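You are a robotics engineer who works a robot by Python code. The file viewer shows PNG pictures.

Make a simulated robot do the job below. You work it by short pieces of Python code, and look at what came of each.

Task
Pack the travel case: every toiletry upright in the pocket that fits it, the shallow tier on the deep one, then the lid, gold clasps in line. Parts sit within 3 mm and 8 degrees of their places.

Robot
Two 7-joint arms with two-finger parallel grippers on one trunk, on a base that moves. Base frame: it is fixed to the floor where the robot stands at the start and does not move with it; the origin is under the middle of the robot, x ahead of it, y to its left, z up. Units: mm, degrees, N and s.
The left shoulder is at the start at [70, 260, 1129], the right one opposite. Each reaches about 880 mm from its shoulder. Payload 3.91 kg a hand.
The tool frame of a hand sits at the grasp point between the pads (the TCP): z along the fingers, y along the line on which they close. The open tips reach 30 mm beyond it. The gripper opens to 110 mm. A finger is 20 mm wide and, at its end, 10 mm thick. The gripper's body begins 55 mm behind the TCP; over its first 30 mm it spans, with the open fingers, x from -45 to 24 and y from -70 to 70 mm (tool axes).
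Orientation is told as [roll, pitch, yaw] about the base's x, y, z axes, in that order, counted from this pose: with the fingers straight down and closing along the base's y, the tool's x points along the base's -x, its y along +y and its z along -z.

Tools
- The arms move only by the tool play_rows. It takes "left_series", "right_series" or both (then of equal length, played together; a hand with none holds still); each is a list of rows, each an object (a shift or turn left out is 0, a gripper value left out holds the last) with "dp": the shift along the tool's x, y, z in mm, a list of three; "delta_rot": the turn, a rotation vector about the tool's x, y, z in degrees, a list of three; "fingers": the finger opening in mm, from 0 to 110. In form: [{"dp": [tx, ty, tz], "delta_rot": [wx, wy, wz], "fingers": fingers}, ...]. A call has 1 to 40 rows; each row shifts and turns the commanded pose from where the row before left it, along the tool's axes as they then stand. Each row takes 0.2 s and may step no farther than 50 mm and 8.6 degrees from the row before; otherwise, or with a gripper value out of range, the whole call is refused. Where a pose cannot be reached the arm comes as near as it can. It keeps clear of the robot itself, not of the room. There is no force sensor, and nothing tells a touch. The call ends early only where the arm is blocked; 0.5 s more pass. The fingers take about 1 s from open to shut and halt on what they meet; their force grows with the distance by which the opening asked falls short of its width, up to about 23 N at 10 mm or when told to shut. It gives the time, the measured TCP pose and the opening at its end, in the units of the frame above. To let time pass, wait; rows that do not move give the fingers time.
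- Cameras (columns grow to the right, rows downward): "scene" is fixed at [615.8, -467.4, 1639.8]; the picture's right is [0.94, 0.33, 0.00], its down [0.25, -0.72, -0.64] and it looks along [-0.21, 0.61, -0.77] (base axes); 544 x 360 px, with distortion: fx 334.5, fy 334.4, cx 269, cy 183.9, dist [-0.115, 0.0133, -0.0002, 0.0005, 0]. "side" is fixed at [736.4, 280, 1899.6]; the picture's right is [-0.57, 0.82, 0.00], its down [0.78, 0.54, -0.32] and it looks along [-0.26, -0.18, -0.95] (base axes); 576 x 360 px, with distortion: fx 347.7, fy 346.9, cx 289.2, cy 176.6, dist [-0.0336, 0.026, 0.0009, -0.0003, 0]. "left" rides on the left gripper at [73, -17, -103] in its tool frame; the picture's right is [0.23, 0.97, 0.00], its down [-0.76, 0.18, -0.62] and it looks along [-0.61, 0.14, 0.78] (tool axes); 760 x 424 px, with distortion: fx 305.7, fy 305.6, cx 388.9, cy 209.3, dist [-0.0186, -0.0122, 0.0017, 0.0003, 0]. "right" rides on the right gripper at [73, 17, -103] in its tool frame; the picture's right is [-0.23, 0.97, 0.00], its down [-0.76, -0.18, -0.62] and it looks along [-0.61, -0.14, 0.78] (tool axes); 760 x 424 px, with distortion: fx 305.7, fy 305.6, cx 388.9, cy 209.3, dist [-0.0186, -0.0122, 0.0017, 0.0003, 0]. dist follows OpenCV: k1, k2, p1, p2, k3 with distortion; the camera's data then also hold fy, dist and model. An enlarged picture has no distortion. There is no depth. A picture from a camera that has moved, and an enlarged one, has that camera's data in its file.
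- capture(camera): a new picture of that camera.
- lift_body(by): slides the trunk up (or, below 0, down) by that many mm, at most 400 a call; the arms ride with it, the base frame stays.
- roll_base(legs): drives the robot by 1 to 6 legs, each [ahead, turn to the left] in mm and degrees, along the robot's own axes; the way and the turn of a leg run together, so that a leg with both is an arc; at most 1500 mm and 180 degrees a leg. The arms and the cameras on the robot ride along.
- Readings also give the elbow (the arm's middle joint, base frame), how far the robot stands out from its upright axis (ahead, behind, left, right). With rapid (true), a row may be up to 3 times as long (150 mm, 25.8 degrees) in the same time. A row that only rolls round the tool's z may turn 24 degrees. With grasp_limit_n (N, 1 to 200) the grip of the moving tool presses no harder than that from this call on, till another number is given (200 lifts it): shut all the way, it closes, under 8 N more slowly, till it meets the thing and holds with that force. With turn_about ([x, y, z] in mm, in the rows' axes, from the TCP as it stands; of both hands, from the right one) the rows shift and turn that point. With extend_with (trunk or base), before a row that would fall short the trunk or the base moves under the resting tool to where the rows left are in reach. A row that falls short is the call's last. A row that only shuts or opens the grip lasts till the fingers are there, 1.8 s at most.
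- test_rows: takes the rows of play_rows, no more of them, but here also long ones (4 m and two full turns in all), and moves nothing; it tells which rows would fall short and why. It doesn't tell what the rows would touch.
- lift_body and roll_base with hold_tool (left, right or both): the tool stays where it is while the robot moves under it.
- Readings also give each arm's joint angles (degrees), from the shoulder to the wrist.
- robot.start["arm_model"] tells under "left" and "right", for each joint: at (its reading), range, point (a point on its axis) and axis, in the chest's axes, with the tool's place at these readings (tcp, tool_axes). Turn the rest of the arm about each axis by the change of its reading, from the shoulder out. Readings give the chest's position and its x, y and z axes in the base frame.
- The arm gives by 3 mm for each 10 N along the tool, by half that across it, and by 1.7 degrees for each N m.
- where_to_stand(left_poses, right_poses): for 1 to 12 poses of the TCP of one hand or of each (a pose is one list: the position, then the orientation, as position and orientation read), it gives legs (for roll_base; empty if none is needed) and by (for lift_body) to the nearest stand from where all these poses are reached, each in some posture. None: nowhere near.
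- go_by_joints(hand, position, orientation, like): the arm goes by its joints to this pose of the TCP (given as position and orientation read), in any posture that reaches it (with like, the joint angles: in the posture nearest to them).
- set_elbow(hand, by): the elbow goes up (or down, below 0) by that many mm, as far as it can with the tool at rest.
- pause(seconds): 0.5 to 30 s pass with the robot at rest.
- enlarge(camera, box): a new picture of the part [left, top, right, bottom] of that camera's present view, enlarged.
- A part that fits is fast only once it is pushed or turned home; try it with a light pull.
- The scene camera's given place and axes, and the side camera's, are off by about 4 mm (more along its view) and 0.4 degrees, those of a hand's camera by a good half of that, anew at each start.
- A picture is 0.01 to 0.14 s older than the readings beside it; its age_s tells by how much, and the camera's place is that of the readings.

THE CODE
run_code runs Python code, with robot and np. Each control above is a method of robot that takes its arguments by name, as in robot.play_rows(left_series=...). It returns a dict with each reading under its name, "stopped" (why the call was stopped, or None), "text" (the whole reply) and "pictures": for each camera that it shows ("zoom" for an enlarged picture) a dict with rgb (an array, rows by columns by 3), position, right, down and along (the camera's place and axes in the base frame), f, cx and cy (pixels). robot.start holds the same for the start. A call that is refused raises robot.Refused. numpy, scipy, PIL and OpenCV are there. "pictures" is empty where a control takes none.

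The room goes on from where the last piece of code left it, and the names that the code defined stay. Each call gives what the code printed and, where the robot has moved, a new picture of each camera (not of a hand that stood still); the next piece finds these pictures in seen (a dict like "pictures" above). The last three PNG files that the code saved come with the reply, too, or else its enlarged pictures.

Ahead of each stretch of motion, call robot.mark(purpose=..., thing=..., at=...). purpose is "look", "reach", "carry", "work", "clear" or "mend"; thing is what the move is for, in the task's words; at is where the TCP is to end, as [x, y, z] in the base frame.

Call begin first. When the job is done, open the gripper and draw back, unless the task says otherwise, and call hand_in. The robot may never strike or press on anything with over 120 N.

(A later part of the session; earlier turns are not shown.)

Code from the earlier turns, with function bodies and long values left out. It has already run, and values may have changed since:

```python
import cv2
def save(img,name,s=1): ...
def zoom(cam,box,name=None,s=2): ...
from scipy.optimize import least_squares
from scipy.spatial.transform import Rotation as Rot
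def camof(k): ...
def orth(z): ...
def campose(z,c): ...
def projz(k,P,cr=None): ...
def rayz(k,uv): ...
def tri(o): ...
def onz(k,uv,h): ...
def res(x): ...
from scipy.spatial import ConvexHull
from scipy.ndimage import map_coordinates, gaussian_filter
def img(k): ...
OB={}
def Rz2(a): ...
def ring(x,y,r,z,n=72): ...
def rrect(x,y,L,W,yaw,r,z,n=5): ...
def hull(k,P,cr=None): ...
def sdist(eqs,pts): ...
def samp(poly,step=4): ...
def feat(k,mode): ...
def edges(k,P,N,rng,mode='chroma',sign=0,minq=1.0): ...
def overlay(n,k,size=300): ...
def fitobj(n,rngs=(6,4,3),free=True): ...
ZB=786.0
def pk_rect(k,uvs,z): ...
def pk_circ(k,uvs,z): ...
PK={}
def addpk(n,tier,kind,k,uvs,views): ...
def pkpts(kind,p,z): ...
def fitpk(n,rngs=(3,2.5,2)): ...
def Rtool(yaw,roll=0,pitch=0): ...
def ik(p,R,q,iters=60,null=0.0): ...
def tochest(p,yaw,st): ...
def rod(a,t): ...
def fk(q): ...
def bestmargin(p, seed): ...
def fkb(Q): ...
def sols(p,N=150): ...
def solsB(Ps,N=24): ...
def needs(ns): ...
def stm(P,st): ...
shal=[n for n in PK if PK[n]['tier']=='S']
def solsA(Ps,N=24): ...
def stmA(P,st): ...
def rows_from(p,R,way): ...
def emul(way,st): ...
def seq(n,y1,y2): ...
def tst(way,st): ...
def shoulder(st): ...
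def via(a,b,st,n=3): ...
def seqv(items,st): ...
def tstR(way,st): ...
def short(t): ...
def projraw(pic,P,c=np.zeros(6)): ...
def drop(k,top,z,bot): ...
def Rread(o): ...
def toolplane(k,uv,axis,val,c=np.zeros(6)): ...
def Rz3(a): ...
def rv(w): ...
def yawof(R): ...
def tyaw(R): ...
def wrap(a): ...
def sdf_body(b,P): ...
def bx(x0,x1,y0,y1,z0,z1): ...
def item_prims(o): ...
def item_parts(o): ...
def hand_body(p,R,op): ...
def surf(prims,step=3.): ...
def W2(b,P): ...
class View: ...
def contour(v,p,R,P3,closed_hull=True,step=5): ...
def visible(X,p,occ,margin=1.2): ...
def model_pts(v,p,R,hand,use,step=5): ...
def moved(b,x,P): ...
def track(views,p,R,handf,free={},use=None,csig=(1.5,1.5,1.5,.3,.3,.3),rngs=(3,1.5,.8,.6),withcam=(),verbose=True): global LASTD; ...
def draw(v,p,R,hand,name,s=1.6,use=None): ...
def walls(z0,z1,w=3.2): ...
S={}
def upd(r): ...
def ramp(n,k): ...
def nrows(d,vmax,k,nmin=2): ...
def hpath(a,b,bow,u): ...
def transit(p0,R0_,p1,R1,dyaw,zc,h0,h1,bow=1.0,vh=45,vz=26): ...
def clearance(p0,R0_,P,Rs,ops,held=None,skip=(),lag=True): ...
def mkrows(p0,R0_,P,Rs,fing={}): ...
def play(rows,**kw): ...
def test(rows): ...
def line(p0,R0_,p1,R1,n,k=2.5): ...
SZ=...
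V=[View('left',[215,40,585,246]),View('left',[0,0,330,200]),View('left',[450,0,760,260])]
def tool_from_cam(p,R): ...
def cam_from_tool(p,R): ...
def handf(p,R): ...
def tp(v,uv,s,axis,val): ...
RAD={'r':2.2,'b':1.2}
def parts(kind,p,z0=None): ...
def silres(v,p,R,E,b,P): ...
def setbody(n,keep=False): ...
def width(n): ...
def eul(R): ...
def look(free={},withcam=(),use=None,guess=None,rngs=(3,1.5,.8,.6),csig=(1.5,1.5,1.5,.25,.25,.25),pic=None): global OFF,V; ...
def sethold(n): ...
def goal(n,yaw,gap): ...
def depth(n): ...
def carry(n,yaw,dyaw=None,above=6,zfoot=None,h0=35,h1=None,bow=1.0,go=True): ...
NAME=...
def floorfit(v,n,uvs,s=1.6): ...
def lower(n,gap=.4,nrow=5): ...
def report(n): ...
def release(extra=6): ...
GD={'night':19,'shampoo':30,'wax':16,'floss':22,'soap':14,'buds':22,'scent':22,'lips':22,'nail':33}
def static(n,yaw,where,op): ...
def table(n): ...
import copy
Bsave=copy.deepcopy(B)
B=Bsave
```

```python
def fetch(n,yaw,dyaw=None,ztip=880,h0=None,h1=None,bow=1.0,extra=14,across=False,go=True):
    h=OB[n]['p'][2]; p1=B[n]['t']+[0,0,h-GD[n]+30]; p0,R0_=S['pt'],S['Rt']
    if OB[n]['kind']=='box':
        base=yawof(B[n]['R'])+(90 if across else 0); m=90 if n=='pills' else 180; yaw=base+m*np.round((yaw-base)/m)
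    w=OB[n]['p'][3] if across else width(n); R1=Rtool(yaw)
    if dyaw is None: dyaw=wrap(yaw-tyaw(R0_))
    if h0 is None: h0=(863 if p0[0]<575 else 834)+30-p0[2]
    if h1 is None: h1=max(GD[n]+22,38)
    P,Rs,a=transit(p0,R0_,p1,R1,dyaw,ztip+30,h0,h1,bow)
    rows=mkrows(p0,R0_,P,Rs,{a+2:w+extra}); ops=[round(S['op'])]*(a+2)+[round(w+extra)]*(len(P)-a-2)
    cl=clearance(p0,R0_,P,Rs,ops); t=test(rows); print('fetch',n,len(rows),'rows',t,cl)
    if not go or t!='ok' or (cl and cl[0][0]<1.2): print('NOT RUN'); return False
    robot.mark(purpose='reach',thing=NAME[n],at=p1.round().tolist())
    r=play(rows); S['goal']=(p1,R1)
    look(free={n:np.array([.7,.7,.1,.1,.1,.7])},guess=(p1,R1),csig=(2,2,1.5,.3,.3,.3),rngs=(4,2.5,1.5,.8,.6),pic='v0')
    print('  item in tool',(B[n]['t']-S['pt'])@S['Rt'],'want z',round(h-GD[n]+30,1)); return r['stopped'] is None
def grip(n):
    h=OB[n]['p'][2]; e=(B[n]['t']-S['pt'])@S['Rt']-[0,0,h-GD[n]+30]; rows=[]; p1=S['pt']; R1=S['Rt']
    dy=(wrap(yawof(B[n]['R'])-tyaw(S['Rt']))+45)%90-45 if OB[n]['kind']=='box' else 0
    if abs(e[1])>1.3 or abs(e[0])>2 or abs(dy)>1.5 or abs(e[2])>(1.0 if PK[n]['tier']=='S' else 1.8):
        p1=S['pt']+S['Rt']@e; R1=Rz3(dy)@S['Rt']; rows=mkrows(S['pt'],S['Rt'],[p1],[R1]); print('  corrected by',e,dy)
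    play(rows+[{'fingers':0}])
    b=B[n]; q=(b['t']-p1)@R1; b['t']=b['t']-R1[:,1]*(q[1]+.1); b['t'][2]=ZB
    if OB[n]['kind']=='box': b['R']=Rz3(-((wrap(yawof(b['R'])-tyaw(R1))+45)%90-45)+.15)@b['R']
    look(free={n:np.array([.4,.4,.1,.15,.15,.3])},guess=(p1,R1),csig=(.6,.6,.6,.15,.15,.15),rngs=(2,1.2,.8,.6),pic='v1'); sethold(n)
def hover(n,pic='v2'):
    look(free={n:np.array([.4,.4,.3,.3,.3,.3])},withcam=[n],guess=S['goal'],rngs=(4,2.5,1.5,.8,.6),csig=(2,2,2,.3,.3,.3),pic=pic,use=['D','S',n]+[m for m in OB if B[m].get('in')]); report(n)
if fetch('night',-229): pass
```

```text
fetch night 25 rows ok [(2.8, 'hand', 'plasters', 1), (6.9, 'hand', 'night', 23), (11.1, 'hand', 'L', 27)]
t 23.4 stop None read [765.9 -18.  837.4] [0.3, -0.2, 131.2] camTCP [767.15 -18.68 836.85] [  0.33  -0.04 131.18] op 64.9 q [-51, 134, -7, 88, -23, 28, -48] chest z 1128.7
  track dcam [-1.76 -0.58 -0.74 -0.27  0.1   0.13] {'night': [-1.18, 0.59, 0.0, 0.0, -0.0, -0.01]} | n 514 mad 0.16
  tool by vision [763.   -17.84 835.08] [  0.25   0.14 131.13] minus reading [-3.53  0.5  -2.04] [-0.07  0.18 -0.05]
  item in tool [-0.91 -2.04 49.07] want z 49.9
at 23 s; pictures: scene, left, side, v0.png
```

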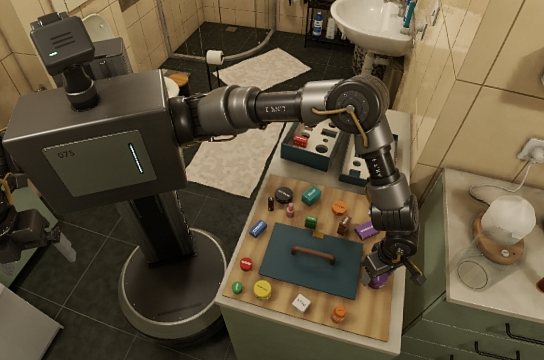

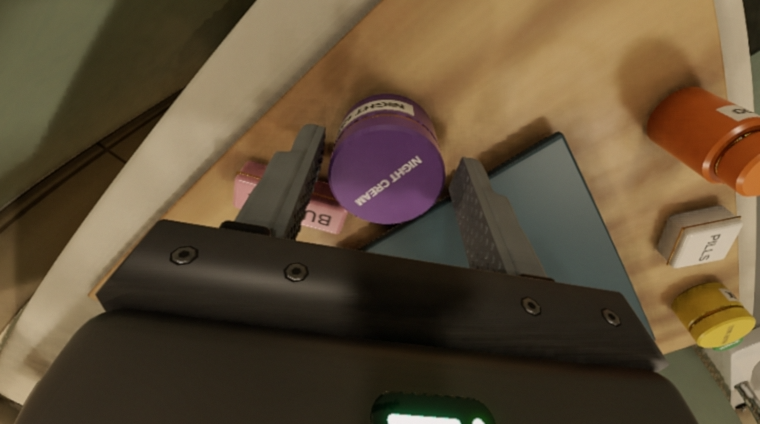

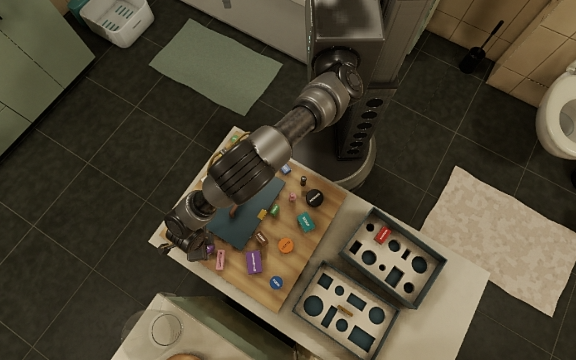

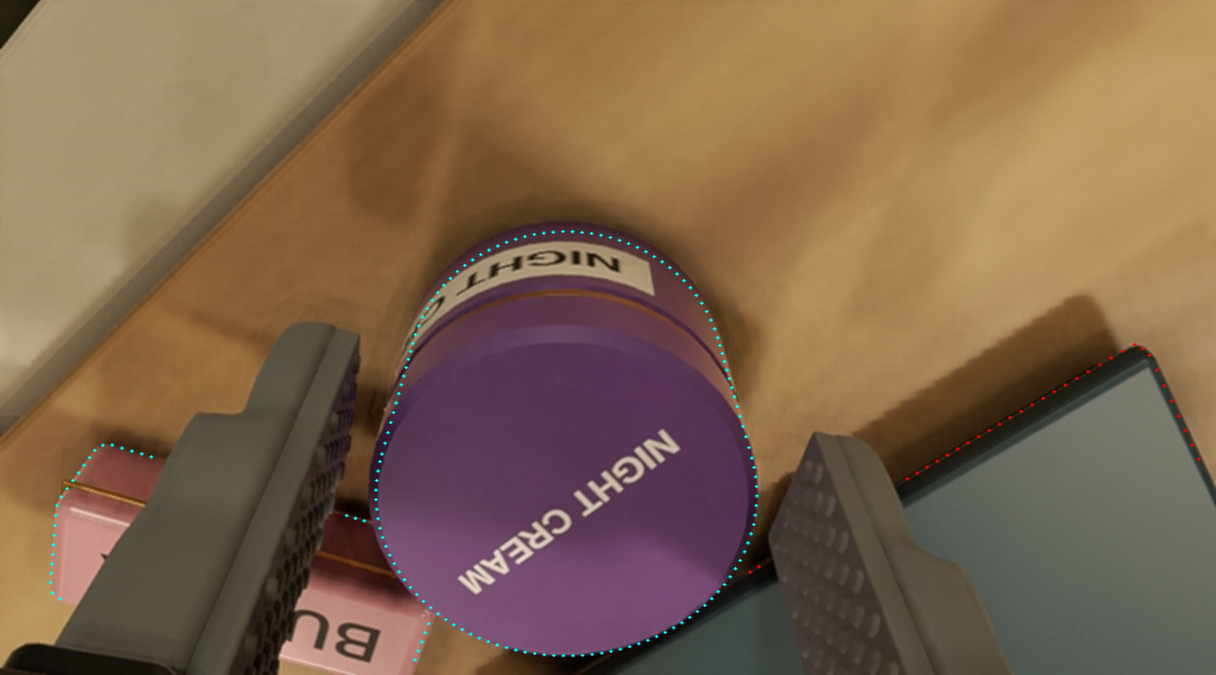

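```python
def outer_edges(v,n,p,R,rg=2.5,step=3,thr=5):
    Es=[];ks=[]
    for nm,X,N,mode,sign in model_pts(v,p,R,handf(p,R),[n],step):
        k=v.f/((X-p)@R)[:,2]; P=v.proj(X,p,R); f=v.feat('chroma')[...,:3]; t=np.arange(-rg*k.mean(),rg*k.mean(),.5); Q=P[:,None]+t[None,:,None]*N[:,None]
        val=np.stack([map_coordinates(f[...,c],[Q[...,1],Q[...,0]],order=1,mode='nearest') for c in range(3)],-1)
        g=np.linalg.norm(val[:,2:]-val[:,:-2],axis=2); tt=t[1:-1]
        pk=(g[:,1:-1]>=g[:,2:])&(g[:,1:-1]>=g[:,:-2])&(g[:,1:-1]>np.maximum(2.0,.35*g.max(1,keepdims=True)))
        i=pk.shape[1]-1-np.argmax(pk[:,::-1],1); ok=pk.any(1)
        Es.append((P+tt[1:-1][i][:,None]*N)[ok]); ks.append(k[ok])
    return np.vstack(Es),np.concatenate(ks)
v=View('left',[315,80,460,235]); p,R=S['cp'],S['cR']
E,k=outer_edges(v,'night',p,R)
def jar(h,D,Dc,b,b2): return np.vstack([ring(0,0,Dc/2-b,h),ring(0,0,Dc/2,h-b),ring(0,0,D/2,h*.62),ring(0,0,D/2,b2),ring(0,0,D/2-b2,0)])
def r_(x): return np.r_[silres(v,p,R,E,dict(R=np.eye(3),t=np.r_[x[:2],ZB]),jar(*x[2:]))/k,(x[2]-39)*.5,(x[5]-1.5)*.3,(x[6]-1.2)*.3]
s=least_squares(r_,[765,-16.6,39,51,51,1.2,1.2],loss='cauchy',f_scale=.15); print(s.x,np.median(np.abs(s.fun)))
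a=cv2.resize(v.rgb,None,fx=2,fy=2,interpolation=cv2.INTER_CUBIC)
for u in E*2+.5: cv2.circle(a,tuple(np.round(u).astype(int)),1,(0,255,0),-1)
q=v.proj(jar(*s.x[2:])+np.r_[s.x[:2],ZB],p,R); cv2.polylines(a,[np.round((q[ConvexHull(q).vertices]*2+.5)*16).astype(np.int32)],True,(255,255,255),1,cv2.LINE_AA,4)
save(a,'pl.png')
```

```text
[764.88 -16.27  39.06  52.04  51.52   0.5    1.09] 0.08052843363978757
at 23 s; pictures: pl.png
```

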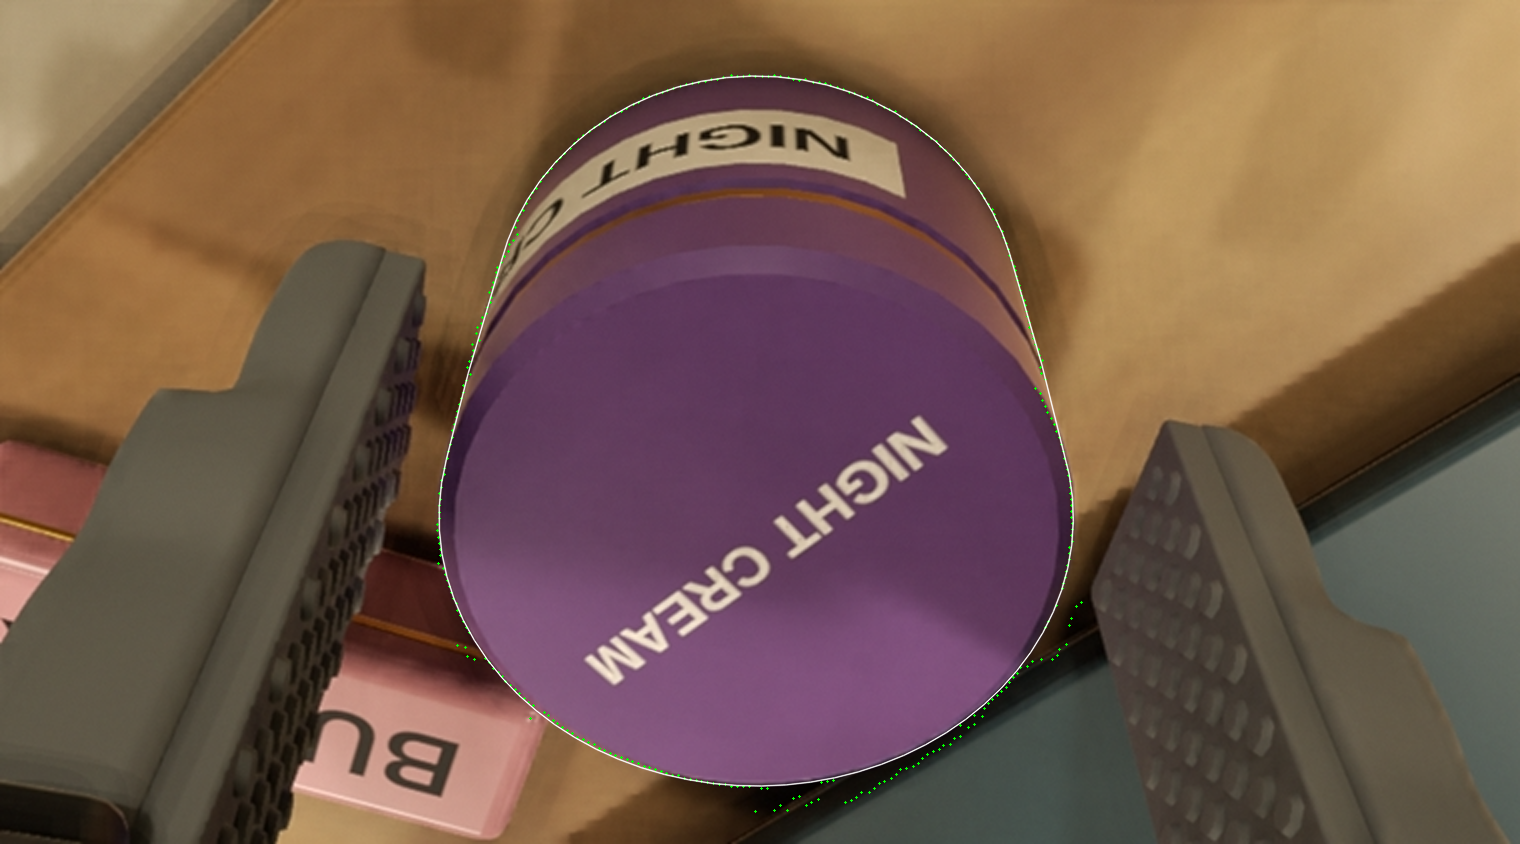

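```python
for n,o in OB.items():
    if o['kind']!='box': o['p'][3]=SZ[n]-2
RAD['b']=1.0
for n in OB: setbody(n,keep=True)
B['night']['t'][:2]=[764.88,-16.27]
def itembox(n):
    pic=dict(position=S['cp'],right=S['cR'][:,0],down=S['cR'][:,1],along=S['cR'][:,2],f=305.7,cx=388.9,cy=209.3)
    q=projraw(pic,np.vstack([W2(B[n],P) for P in B[n]['parts']])); a=q.min(0)-12; b=q.max(0)+12
    return [int(a[0]),int(a[1]),int(b[0]),int(b[1])]
def fititem(n,held,pic=None):
    o=OB[n]; b=B[n]; p,R=S['cp'],S['cR']; S['ibox']=itembox(n); v=View('left',S['ibox']); S['iview']=v
    for rg in (2.2,1.2):
        E,k=outer_edges(v,n,p,R,rg); p_=o['p'].copy(); y0=yawof(b['R']); t0=b['t'].copy(); ty=S['Rt'][:,1]
        def mk(x):
            q=p_.copy(); q[2]=x[2]; q[3]+=x[4]
            if o['kind']=='box': q[4]+=x[4]
            if o['kind']=='bot': q[4]+=x[5]; q[5]+=x[6]
            return q,dict(R=Rz3(y0+x[3]),t=np.r_[x[:2],ZB])
        def r_(x):
            q,bb=mk(x); ps=item_parts(dict(kind=o['kind'],p=q))
            e=sdist([ConvexHull(v.proj(W2(bb,P),p,R)).equations for P in ps],E)/k
            e=np.sign(e)*np.sqrt(np.log1p((e/.2)**2))*.6
            pr=[(x[2]-p_[2])/.4,x[3]/(.4 if held or o['kind']!='box' else 1.5),x[4]/.3,x[5]/.7,x[6]/1.]
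            if held: pr.append(((bb['t']-S['pt'])@ty+.1)/.2)
            return np.r_[e,pr]
        s=least_squares(r_,np.r_[t0[:2],p_[2],0,0,0,0]); q,bb=mk(s.x); o['p']=q; b.update(bb); setbody(n,keep=True)
    print('  fit',n,b['t'],'yaw',round(yawof(b['R']),1),'shape',o['p'][2:],'n',len(E),'inl %.2f'%np.mean(np.abs(s.fun[:len(E)])<.55))
    if pic:
        a=cv2.resize(v.rgb,None,fx=1.5,fy=1.5,interpolation=cv2.INTER_CUBIC)
        for P in b['parts']:
            q=v.proj(W2(b,P),p,R); cv2.polylines(a,[np.round((q[ConvexHull(q).vertices]*1.5+.25)*16).astype(np.int32)],True,(0,255,255),1,cv2.LINE_AA,4)
        save(a,pic+'.png')
def others(n): return [m for m in B if m!=n]
def grip(n):
    h=OB[n]['p'][2]; e=(B[n]['t']-S['pt'])@S['Rt']-[0,0,h-GD[n]+30]; rows=[]; p1=S['pt']; R1=S['Rt']
    dy=(wrap(yawof(B[n]['R'])-tyaw(S['Rt']))+45)%90-45 if OB[n]['kind']=='box' else 0
    if abs(e[1])>1.5 or abs(e[0])>2.5 or abs(dy)>1.5 or abs(e[2])>(1.0 if PK[n]['tier']=='S' else 1.8):
        p1=S['pt']+S['Rt']@e; R1=Rz3(dy)@S['Rt']; rows=mkrows(S['pt'],S['Rt'],[p1],[R1]); print('  corrected by',e,dy)
    play(rows+[{'fingers':0}])
    look(use=others(n),guess=(p1,R1),csig=(.6,.6,.6,.15,.15,.15),rngs=(2,1.2,.8,.6))
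    b=B[n]; q=(b['t']-S['pt'])@S['Rt']; b['t']=b['t']-S['Rt'][:,1]*(q[1]+.1); b['t'][2]=ZB
    if OB[n]['kind']=='box': b['R']=Rz3(-((wrap(yawof(b['R'])-tyaw(S['Rt']))+45)%90-45)+.15)@b['R']
    fititem(n,True,'v1'); sethold(n)
    v=S['iview']; b=B[n]; top=W2(b,b['parts'][-1][b['parts'][-1][:,2]>OB[n]['p'][2]-.05]); q=v.proj(top,S['cp'],S['cR'])
    m=np.zeros(v.rgb.shape[:2],np.uint8); c=q.mean(0); cv2.fillConvexPoly(m,cv2.convexHull((c+(q-c)*.85).astype(np.int32)),1); S['imask']=m; S['ik']=v.f/((top.mean(0)-S['cp'])@S['cR'])[2]
def slip():
    v=View('left',S['ibox']); f=lambda a:(lambda g:(cv2.GaussianBlur(g,(0,0),1.2)-cv2.GaussianBlur(g,(0,0),5)))(np.log(a.astype(np.float32).mean(2)+20))
    a,b=f(S['iview'].rgb),f(v.rgb); ys,xs=np.nonzero(S['imask']); y0,y1,x0,x1=max(ys.min(),26),min(ys.max(),a.shape[0]-27),max(xs.min(),26),xs.max()
    t=(a*S['imask'])[y0:y1,x0:x1]; c=cv2.matchTemplate(b[y0-25:y1+25,x0-25:x1+25],t,cv2.TM_CCORR_NORMED); j=np.unravel_index(np.abs(c).argmax(),c.shape)
    d=(np.array(j[::-1])-25)/S['ik']; print('  slip in picture (mm)',d,'corr %.2f'%c[j]); return np.linalg.norm(d)
def ride(n): B[n]['R']=S['Rt']@S['hR']; B[n]['t']=S['pt']+S['Rt']@S['ht']
def hover(n,pic='v2',csig=(2,2,2,.3,.3,.3)):
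    use=['D','S',n]+[m for m in OB if B[m].get('in')]
    look(withcam=[n],guess=S['goal'],rngs=(4,2.5,1.5,.8,.6),csig=csig,pic=pic,use=use); ride(n); report(n); return slip()
def lower(n,gap=.2,nrow=5):
    p1,R1=goal(n,tyaw(S['Rt']),gap); p0,R0_=S['pt'],S['Rt']
    print('  correction',p1-p0,Rot.from_matrix(R1@R0_.T).as_rotvec(degrees=True))
    lat=np.linalg.norm((p1-p0)[:2]); free=max(p0[2]-p1[2]+gap-depth(n),0)
    ra=Rot.from_matrix(R1@R0_.T).as_rotvec(); tot=p0[2]-p1[2]
    zs=[min(1.0,free*.2),min(3,free*.5)]; us=[.8,1.]
    if lat>1.0: zs=[.4,min(1.5,free*.25),min(3.5,free*.6)]; us=[.7,1,1]
    k=nrow-2; zs+=list(zs[-1]+(tot-zs[-1])*np.sin(np.pi/2*np.arange(1,k+1)/k)**1.3); us+=[1]*k
    P=[np.r_[p0[:2]+(p1-p0)[:2]*u,p0[2]-z] for z,u in zip(zs,us)]; Rs=[Rot.from_rotvec(ra*u).as_matrix()@R0_ for u in us]
    play(mkrows(p0,R0_,P,Rs)); B[n]['in']=PK[n]['tier']; S['goal']=(p1,R1)
    return hover(n,'v3',(1,1,1,.2,.2,.2))
grip('night')
```

```text
corrected by [-0.06 -2.67 -0.85] 0
t 24.7 stop None read [767.7 -16.5 839.2] [0.3, -0.2, 131.2] camTCP [769.02 -14.87 839.41] [  0.24  -0.11 131.26] op 50.7 q [-51, 134, -7, 88, -23, 29, -49] chest z 1128.7
  track dcam [ 0.2  -0.13  0.64  0.01 -0.03 -0.01] {} | n 336 mad 0.17
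  tool by vision [765.23 -16.14 836.53] [  0.22   0.15 131.12] minus reading [-3.13 -0.45 -2.77] [-0.02  0.26 -0.14]
  fit night [765.34 -15.99 786.  ] yaw 0.0 shape [39.48 51.84] n 263 inl 0.85
  in hand [-0.17 -0.37 50.53] yaw -131.1 tilt [ 0.26 -0.07]
at 25 s; pictures: scene, left, side, v1.png
```

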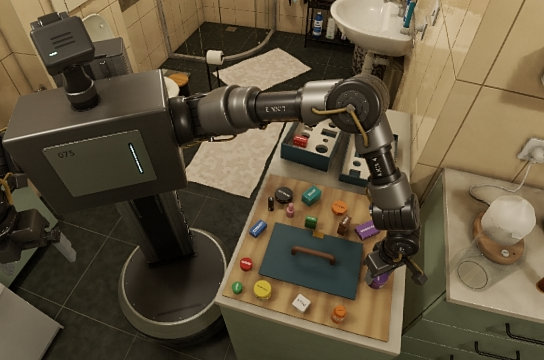

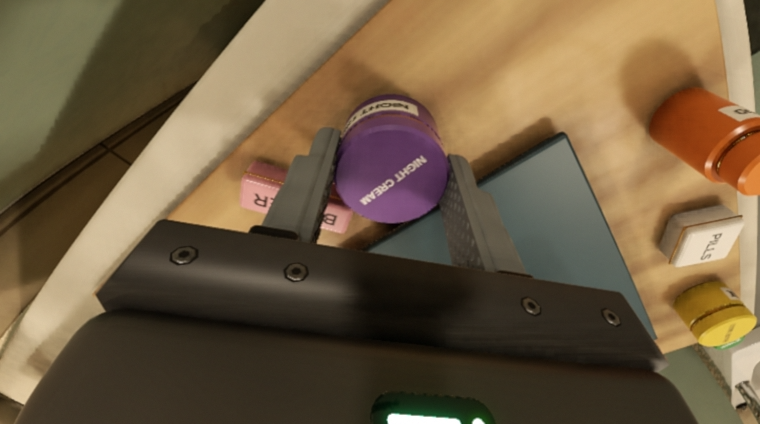

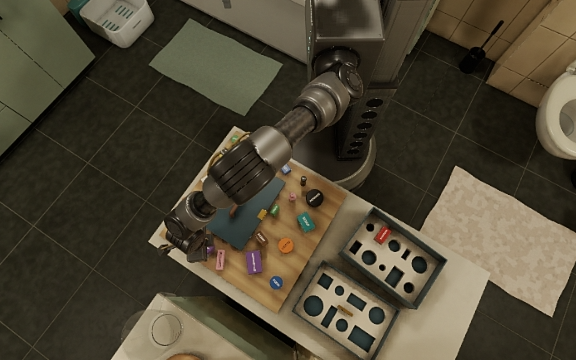

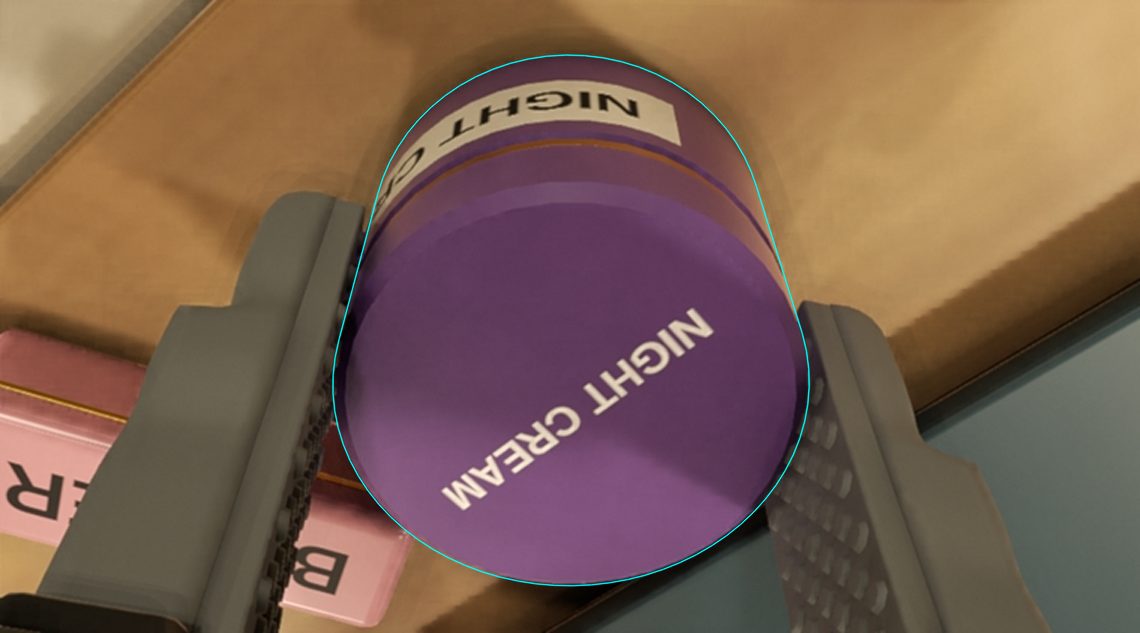

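```python
CM=dict(p=S['pt'].copy(),R=S['Rt'].copy(),log=[])
def play(rows,**kw):
    r=robot.play_rows(left_series=rows,**kw)
    for w in rows:
        CM['p']=CM['p']+CM['R']@np.array(w.get('dp',[0,0,0.])); CM['R']=CM['R']@rv(w.get('delta_rot',[0,0,0.]))
    if r['stopped']: print('!!!!!!!! STOPPED',r['text'])
    upd(r); return r
_look=look
def look(*a,**k):
    _look(*a,**k)
    if not CM['log'] or np.linalg.norm(CM['log'][-1][0]-CM['p'])>.01: CM['log'].append(None)
    CM['log'][-1]=(CM['p'].copy(),CM['R'].copy(),S['pt'].copy(),S['Rt'].copy())
CM['log'].append((CM['p'].copy(),CM['R'].copy(),S['pt'].copy(),S['Rt'].copy()))
if carry('night',-229): hover('night')
```

```text
carry night 27 rows ok [(7.5, 'hand', 'D', 29), (12.1, 'held', 'buffer', 2), (16.0, 'hand', 'L', 0), (16.9, 'held', 'D', 29)]
t 30.5 stop None read [438.4 562.7 863.5] [0.2, -0.1, 131.1] camTCP [436.92 562.63 862.62] [  0.16   0.02 131.1 ] op 50.7 q [39, 136, -138, 96, -1, 28, -118] chest z 1128.7
  track dcam [ 2.42  2.17  2.93 -0.08 -0.03 -0.1 ] {} | n 785 mad 0.10
  tool by vision [436.34 565.09 862.57] [  0.25   0.23 130.9 ] minus reading [-1.32  2.43 -0.49] [ 0.09  0.21 -0.2 ]
   night off pocket centre/floor [-2.44 -2.23 25.24] yaw -176.4
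  slip in picture (mm) [0. 0.] corr 0.72
at 31 s; pictures: scene, left, side, v2.png
```

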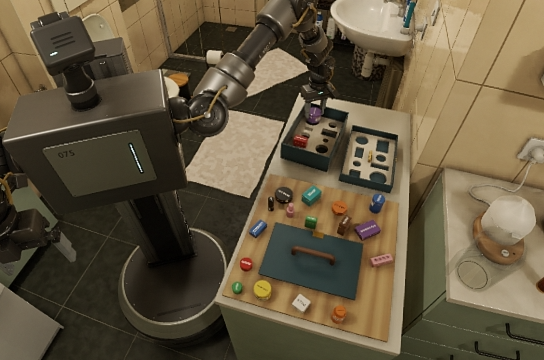

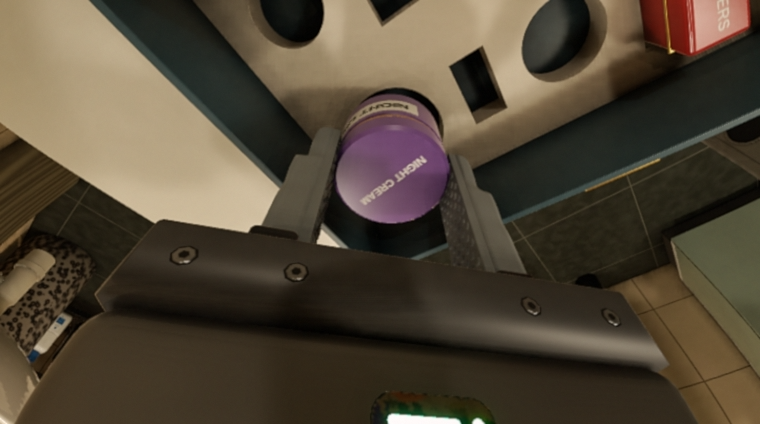

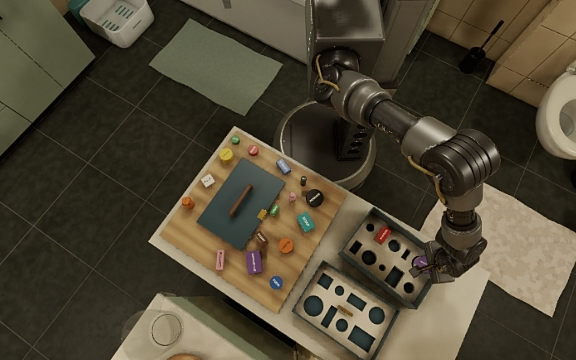

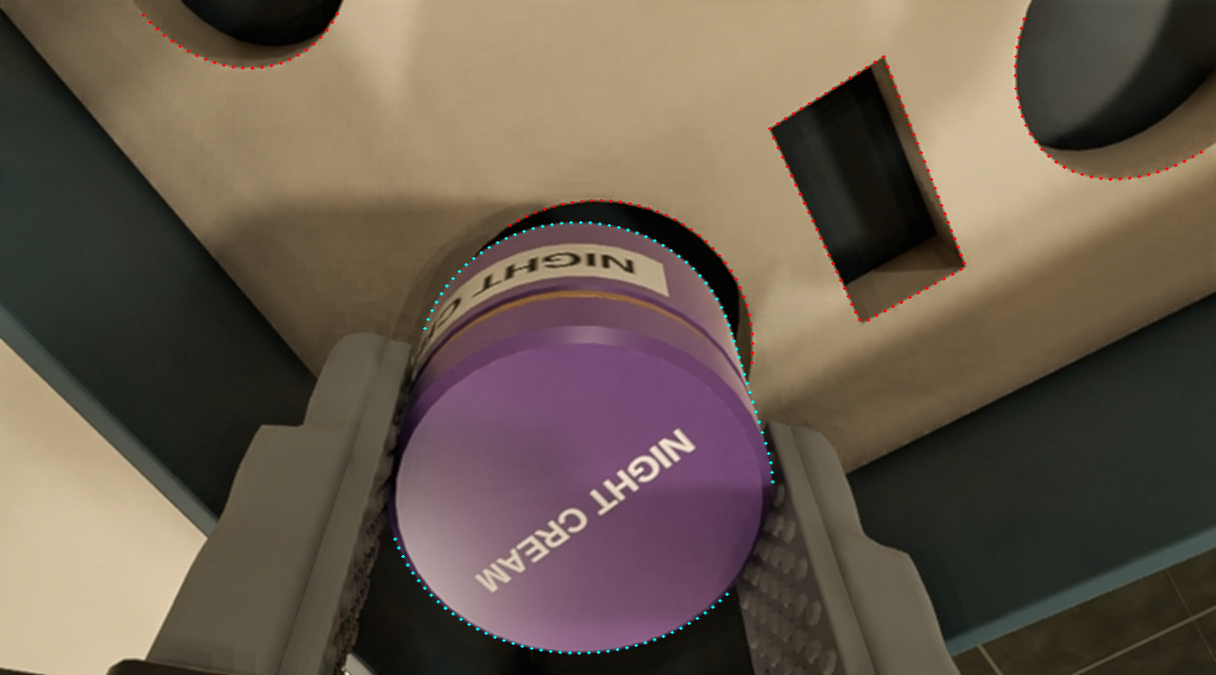

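```python
lower('night')
```

```text
correction [ -2.55  -2.13 -25.04] [0.08 0.03 0.  ]
t 32.0 stop None read [435.5 562.3 838. ] [0.2, -0.1, 131.1] camTCP [435.53 560.8  838.26] [  0.29   0.1  131.24] op 50.7 q [42, 134, -141, 96, -1, 25, -118] chest z 1128.7
  track dcam [ 0.94  0.38  0.99 -0.09 -0.06 -0.01] {} | n 709 mad 0.07
  tool by vision [434.84 563.19 838.39] [  0.23   0.25 130.89] minus reading [-0.67  1.64  0.27] [-0.05  0.15 -0.35]
   night off pocket centre/floor [-1.09 -0.22  1.06] yaw -176.4
  slip in picture (mm) [0. 0.] corr 0.72
at 32 s; pictures: scene, left, side, v3.png
```

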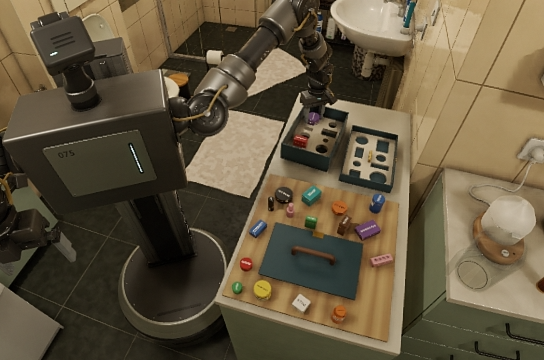

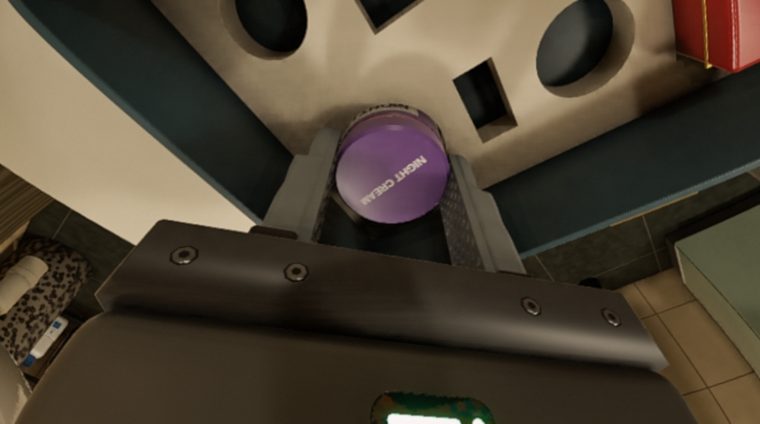

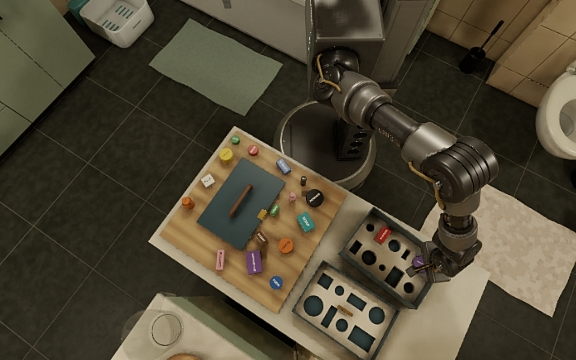

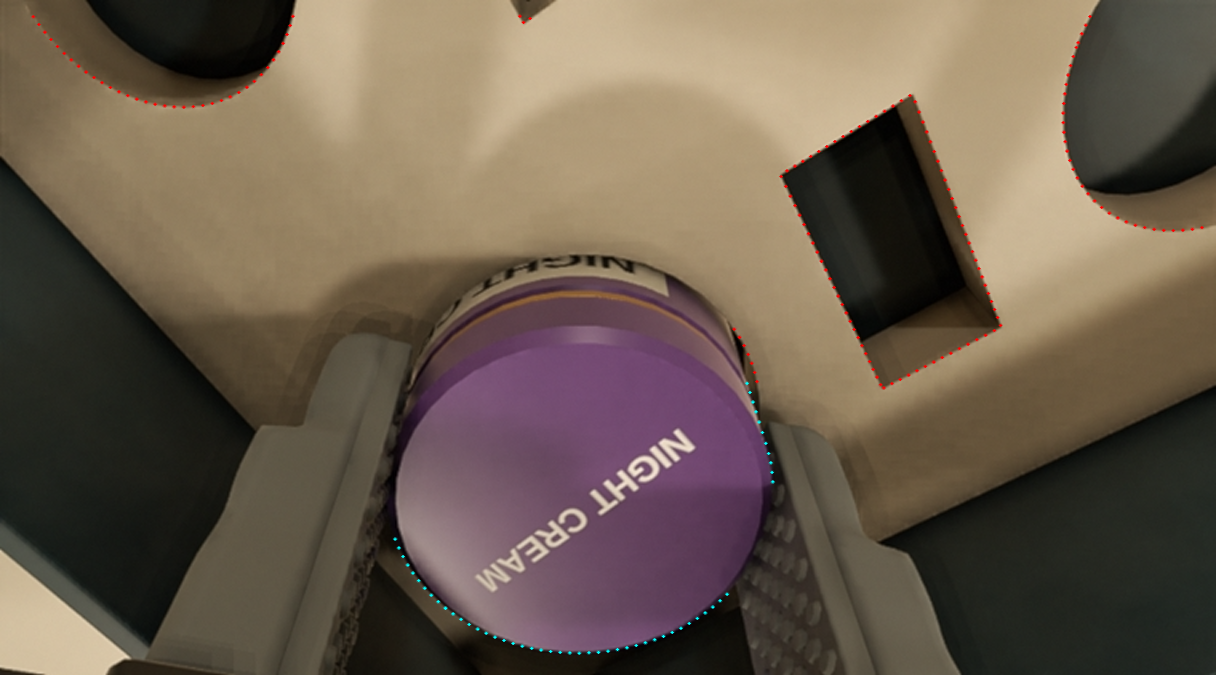

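```python
def calib():
    L=CM['log']; C=np.array([l[0] for l in L]); CR=np.array([l[1] for l in L]); Pv=np.array([l[2] for l in L]); Rv=np.array([l[3] for l in L]); c0=C.mean(0)
    def r_(x):
        A=rv(x[:3]); E=rv(x[8:11]); e=(C-c0)@A.T+c0+x[3:6]+(A@CR)@np.r_[x[6:8],0]-Pv
        eo=Rot.from_matrix(A@CR@E@Rv.transpose(0,2,1)).as_rotvec(degrees=True)
        return np.r_[e.ravel()/.7,eo.ravel()/.15,x[:3]/.5,x[6:8]/1.2,x[8:11]/.4]
    s=least_squares(r_,np.zeros(11)); x=s.x; CM.update(A=rv(x[:3]),b=x[3:6],d=np.r_[x[6:8],0],E=rv(x[8:11]),c0=c0,Pv=Pv,res=-s.fun[:3*len(L)].reshape(-1,3)*.7,x=x)
def toC(p,R):
    K=lambda a,b:np.exp(-((a[:,None,:2]-b[None,:,:2])**2).sum(2)/2/130**2)
    Pv=CM['Pv']; loc=(K(p[None],Pv)@np.linalg.solve(K(Pv,Pv)+np.eye(len(Pv))*1.0,CM['res']))[0]
    CR=CM['A'].T@R@CM['E'].T; return CM['A'].T@(p-loc-CM['c0']-CM['b']-CM['A']@CR@CM['d'])+CM['c0'],CR
def longrows(p0,R0_,P,Rs,fing={}):
    calib(); c0,cR0=toC(p0,R0_); dp=CM['p']-c0; dw=Rot.from_matrix(CM['R']@cR0.T).as_rotvec()
    d=np.cumsum(np.linalg.norm(np.diff(np.vstack([p0,P])[:,:2],axis=0),axis=1)); w=1-d/max(d[-1],1e-6); way=[]
    for i,(p,R) in enumerate(zip(P,Rs)):
        c,cR=toC(p,R); way.append((c+dp*w[i],Rot.from_rotvec(dw*w[i]).as_matrix()@cR,fing.get(i)))
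    return rows_from(CM['p'],CM['R'],way)
def carry(n,yaw,dyaw=None,above=6,zfoot=None,h0=35,h1=None,bow=1.0,go=True):
    tier=PK[n]['tier']; p1,R1=goal(n,yaw,depth(n)+above); p0,R0_=S['pt'],S['Rt']
    if dyaw is None: dyaw=wrap(tyaw(R1)-tyaw(R0_))
    zfoot=zfoot or (872 if tier=='D' else 858); zc=zfoot+S['ht'][2]
    if h1 is None: h1=(858 if tier=='D' else 830)+S['ht'][2]-p1[2]
    P,Rs,a=transit(p0,R0_,p1,R1,dyaw,zc,h0,h1,bow)
    rows=longrows(p0,R0_,P,Rs); cl=clearance(p0,R0_,P,Rs,[round(S['op'])]*len(P),held=(n,S['hR'],S['ht']))
    t=test(rows+[{'dp':[0,0,depth(n)+above]},{'dp':[0,0,-60]}]); print('carry',n,len(rows),'rows',t,cl)
    if not go or t!='ok' or (cl and cl[0][0]<1.5): print('NOT RUN'); return False
    robot.mark(purpose='carry',thing=NAME[n],at=(p1-[0,0,depth(n)+above]).round().tolist())
    r=play(rows); S['goal']=(p1,R1); return r['stopped'] is None
def fetch(n,yaw,dyaw=None,ztip=880,h0=None,h1=None,bow=1.0,extra=14,across=False,go=True):
    h=OB[n]['p'][2]; p1=B[n]['t']+[0,0,h-GD[n]+30]; p0,R0_=S['pt'],S['Rt']
    if OB[n]['kind']=='box':
        base=yawof(B[n]['R'])+(90 if across else 0); m=90 if n=='pills' else 180; yaw=base+m*np.round((yaw-base)/m)
    w=OB[n]['p'][3] if across else width(n); R1=Rtool(yaw)
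    if dyaw is None: dyaw=wrap(yaw-tyaw(R0_))
    if h0 is None: h0=(863 if p0[0]<575 else 834)+30-p0[2]
    if h1 is None: h1=max(GD[n]+22,38)
    P,Rs,a=transit(p0,R0_,p1,R1,dyaw,ztip+30,h0,h1,bow)
    rows=longrows(p0,R0_,P,Rs,{a+2:w+extra}); ops=[round(S['op'])]*(a+2)+[round(w+extra)]*(len(P)-a-2)
    cl=clearance(p0,R0_,P,Rs,ops); t=test(rows); print('fetch',n,len(rows),'rows',t,cl)
    if not go or t!='ok' or (cl and cl[0][0]<1.0): print('NOT RUN'); return False
    robot.mark(purpose='reach',thing=NAME[n],at=p1.round().tolist())
    r=play(rows); S['goal']=(p1,R1)
    look(use=others(n),guess=(p1,R1),csig=(2,2,1.5,.3,.3,.3),rngs=(4,2.5,1.5,.8,.6),pic='v0'); fititem(n,False)
    print('  item in tool',(B[n]['t']-S['pt'])@S['Rt'],'want z',round(h-GD[n]+30,1)); return r['stopped'] is None
def release(extra=6):
    n=S['held']; robot.mark(purpose='clear',thing=NAME.get(n,n),at=S['pt'].round().tolist())
    play([{'fingers':float(round(S['op']+extra,1))}]); S['held']=None
    if n in OB:
        t=B[PK[n]['tier']]; B[n]['t'][2]=t['t'][2]+t['floor']; B[n]['R']=Rz3(yawof(B[n]['R']))
        slip()
release(5.5)
fetch('soap',-116)
```

```text
t 32.6 stop None read [435.1 561.9 838.7] [0.2, -0.2, 131.1] camTCP [434.93 561.25 838.48] [  0.16   0.05 131.13] op 56.7 q [42, 134, -141, 96, -1, 25, -118] chest z 1128.7
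  slip in picture (mm) [-0.16  0.  ] corr 0.76
fetch soap 24 rows ok [(2.3, 'hand', 'night', 1), (4.4, 'hand', 'D', 0), (7.0, 'hand', 'soap', 26)]
t 37.8 stop None read [526.6 195.4 836.9] [0.2, -0.4, -115.7] camTCP [525.87 194.88 836.91] [   0.2    -0.2  -115.75] op 50.5 q [7, 124, -68, 139, -25, -10, 46] chest z 1128.7
  track dcam [ 0.18 -0.24 -0.63 -0.52 -0.03 -0.32] {} | n 499 mad 0.14
  tool by vision [524.58 197.51 835.52] [   0.25   -0.45 -116.03] minus reading [-1.65  2.37 -1.39] [ 0.05 -0.26 -0.29]
  fit soap [524.87 199.12 786.  ] yaw 64.0 shape [33.68 56.34 36.34 64.29] n 344 inl 0.88
  item in tool [ 1.96 -0.67 49.5 ] want z 49.5
at 38 s; pictures: scene, left, side, v0.png
```

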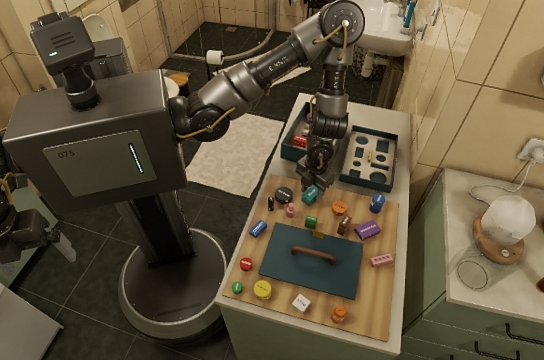

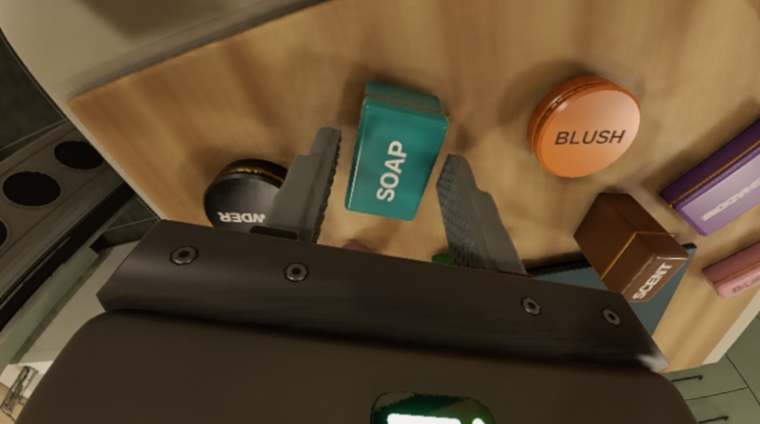

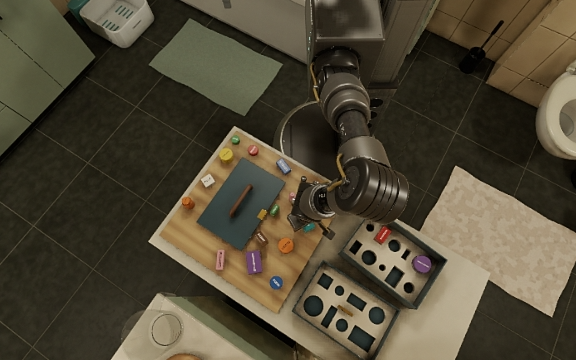

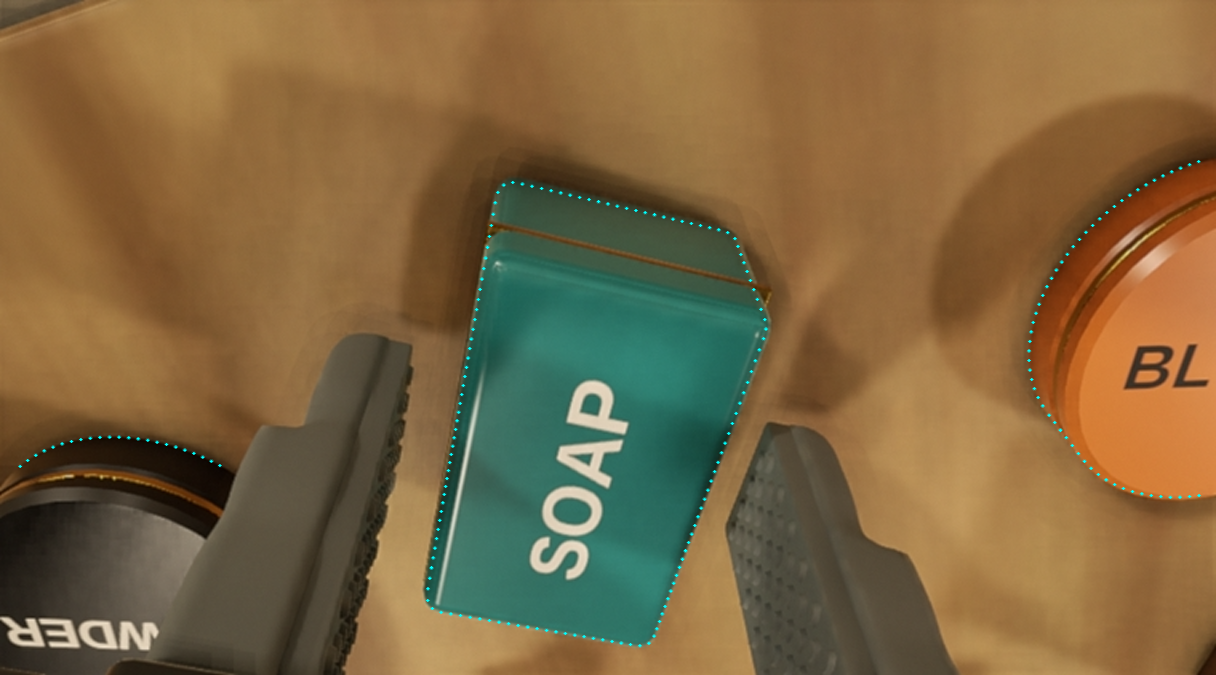

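```python
grip('soap')
if abs(S['op']-36)<2.5 and carry('soap',-184): hover('soap')
```

```text
t 39.0 stop None read [526.2 195.4 837. ] [0.1, -0.4, -115.7] camTCP [527.11 196.91 837.12] [   0.16   -0.13 -115.7 ] op 35.9 q [7, 124, -68, 138, -25, -10, 46] chest z 1128.7
  track dcam [ 0.45  0.2  -0.09 -0.02  0.02 -0.01] {} | n 513 mad 0.14
  tool by vision [524.99 197.68 835.46] [   0.25   -0.48 -116.04] minus reading [-1.66  1.52 -1.6 ] [ 0.09 -0.35 -0.34]
  fit soap [525.33 198.99 786.  ] yaw 63.7 shape [33.38 56.74 36.74 64.29] n 230 inl 0.93
  in hand [ 1.74 -0.48 49.44] yaw 179.77 tilt [ 0.25 -0.48]
carry soap 18 rows ok [(15.0, 'held', 'D', 14)]
t 43.1 stop None read [511.  513.5 857.8] [0.2, -0.4, 176.5] camTCP [510.77 513.67 859.15] [  0.27  -0.29 176.54] op 35.9 q [34, 132, -124, 98, -9, 26, -65] chest z 1128.7
  track dcam [ 1.01 -0.34  0.1  -0.14 -0.04 -0.1 ] {} | n 766 mad 0.10
  tool by vision [510.44 514.94 858.74] [  0.39  -0.43 176.32] minus reading [-0.45  1.36  0.27] [ 0.11 -0.15 -0.22]
   soap off pocket centre/floor [-1.13  0.52 22.49] yaw 179.9
  slip in picture (mm) [0. 0.] corr 0.77
at 43 s; pictures: scene, left, side, v1.png, v2.png
```

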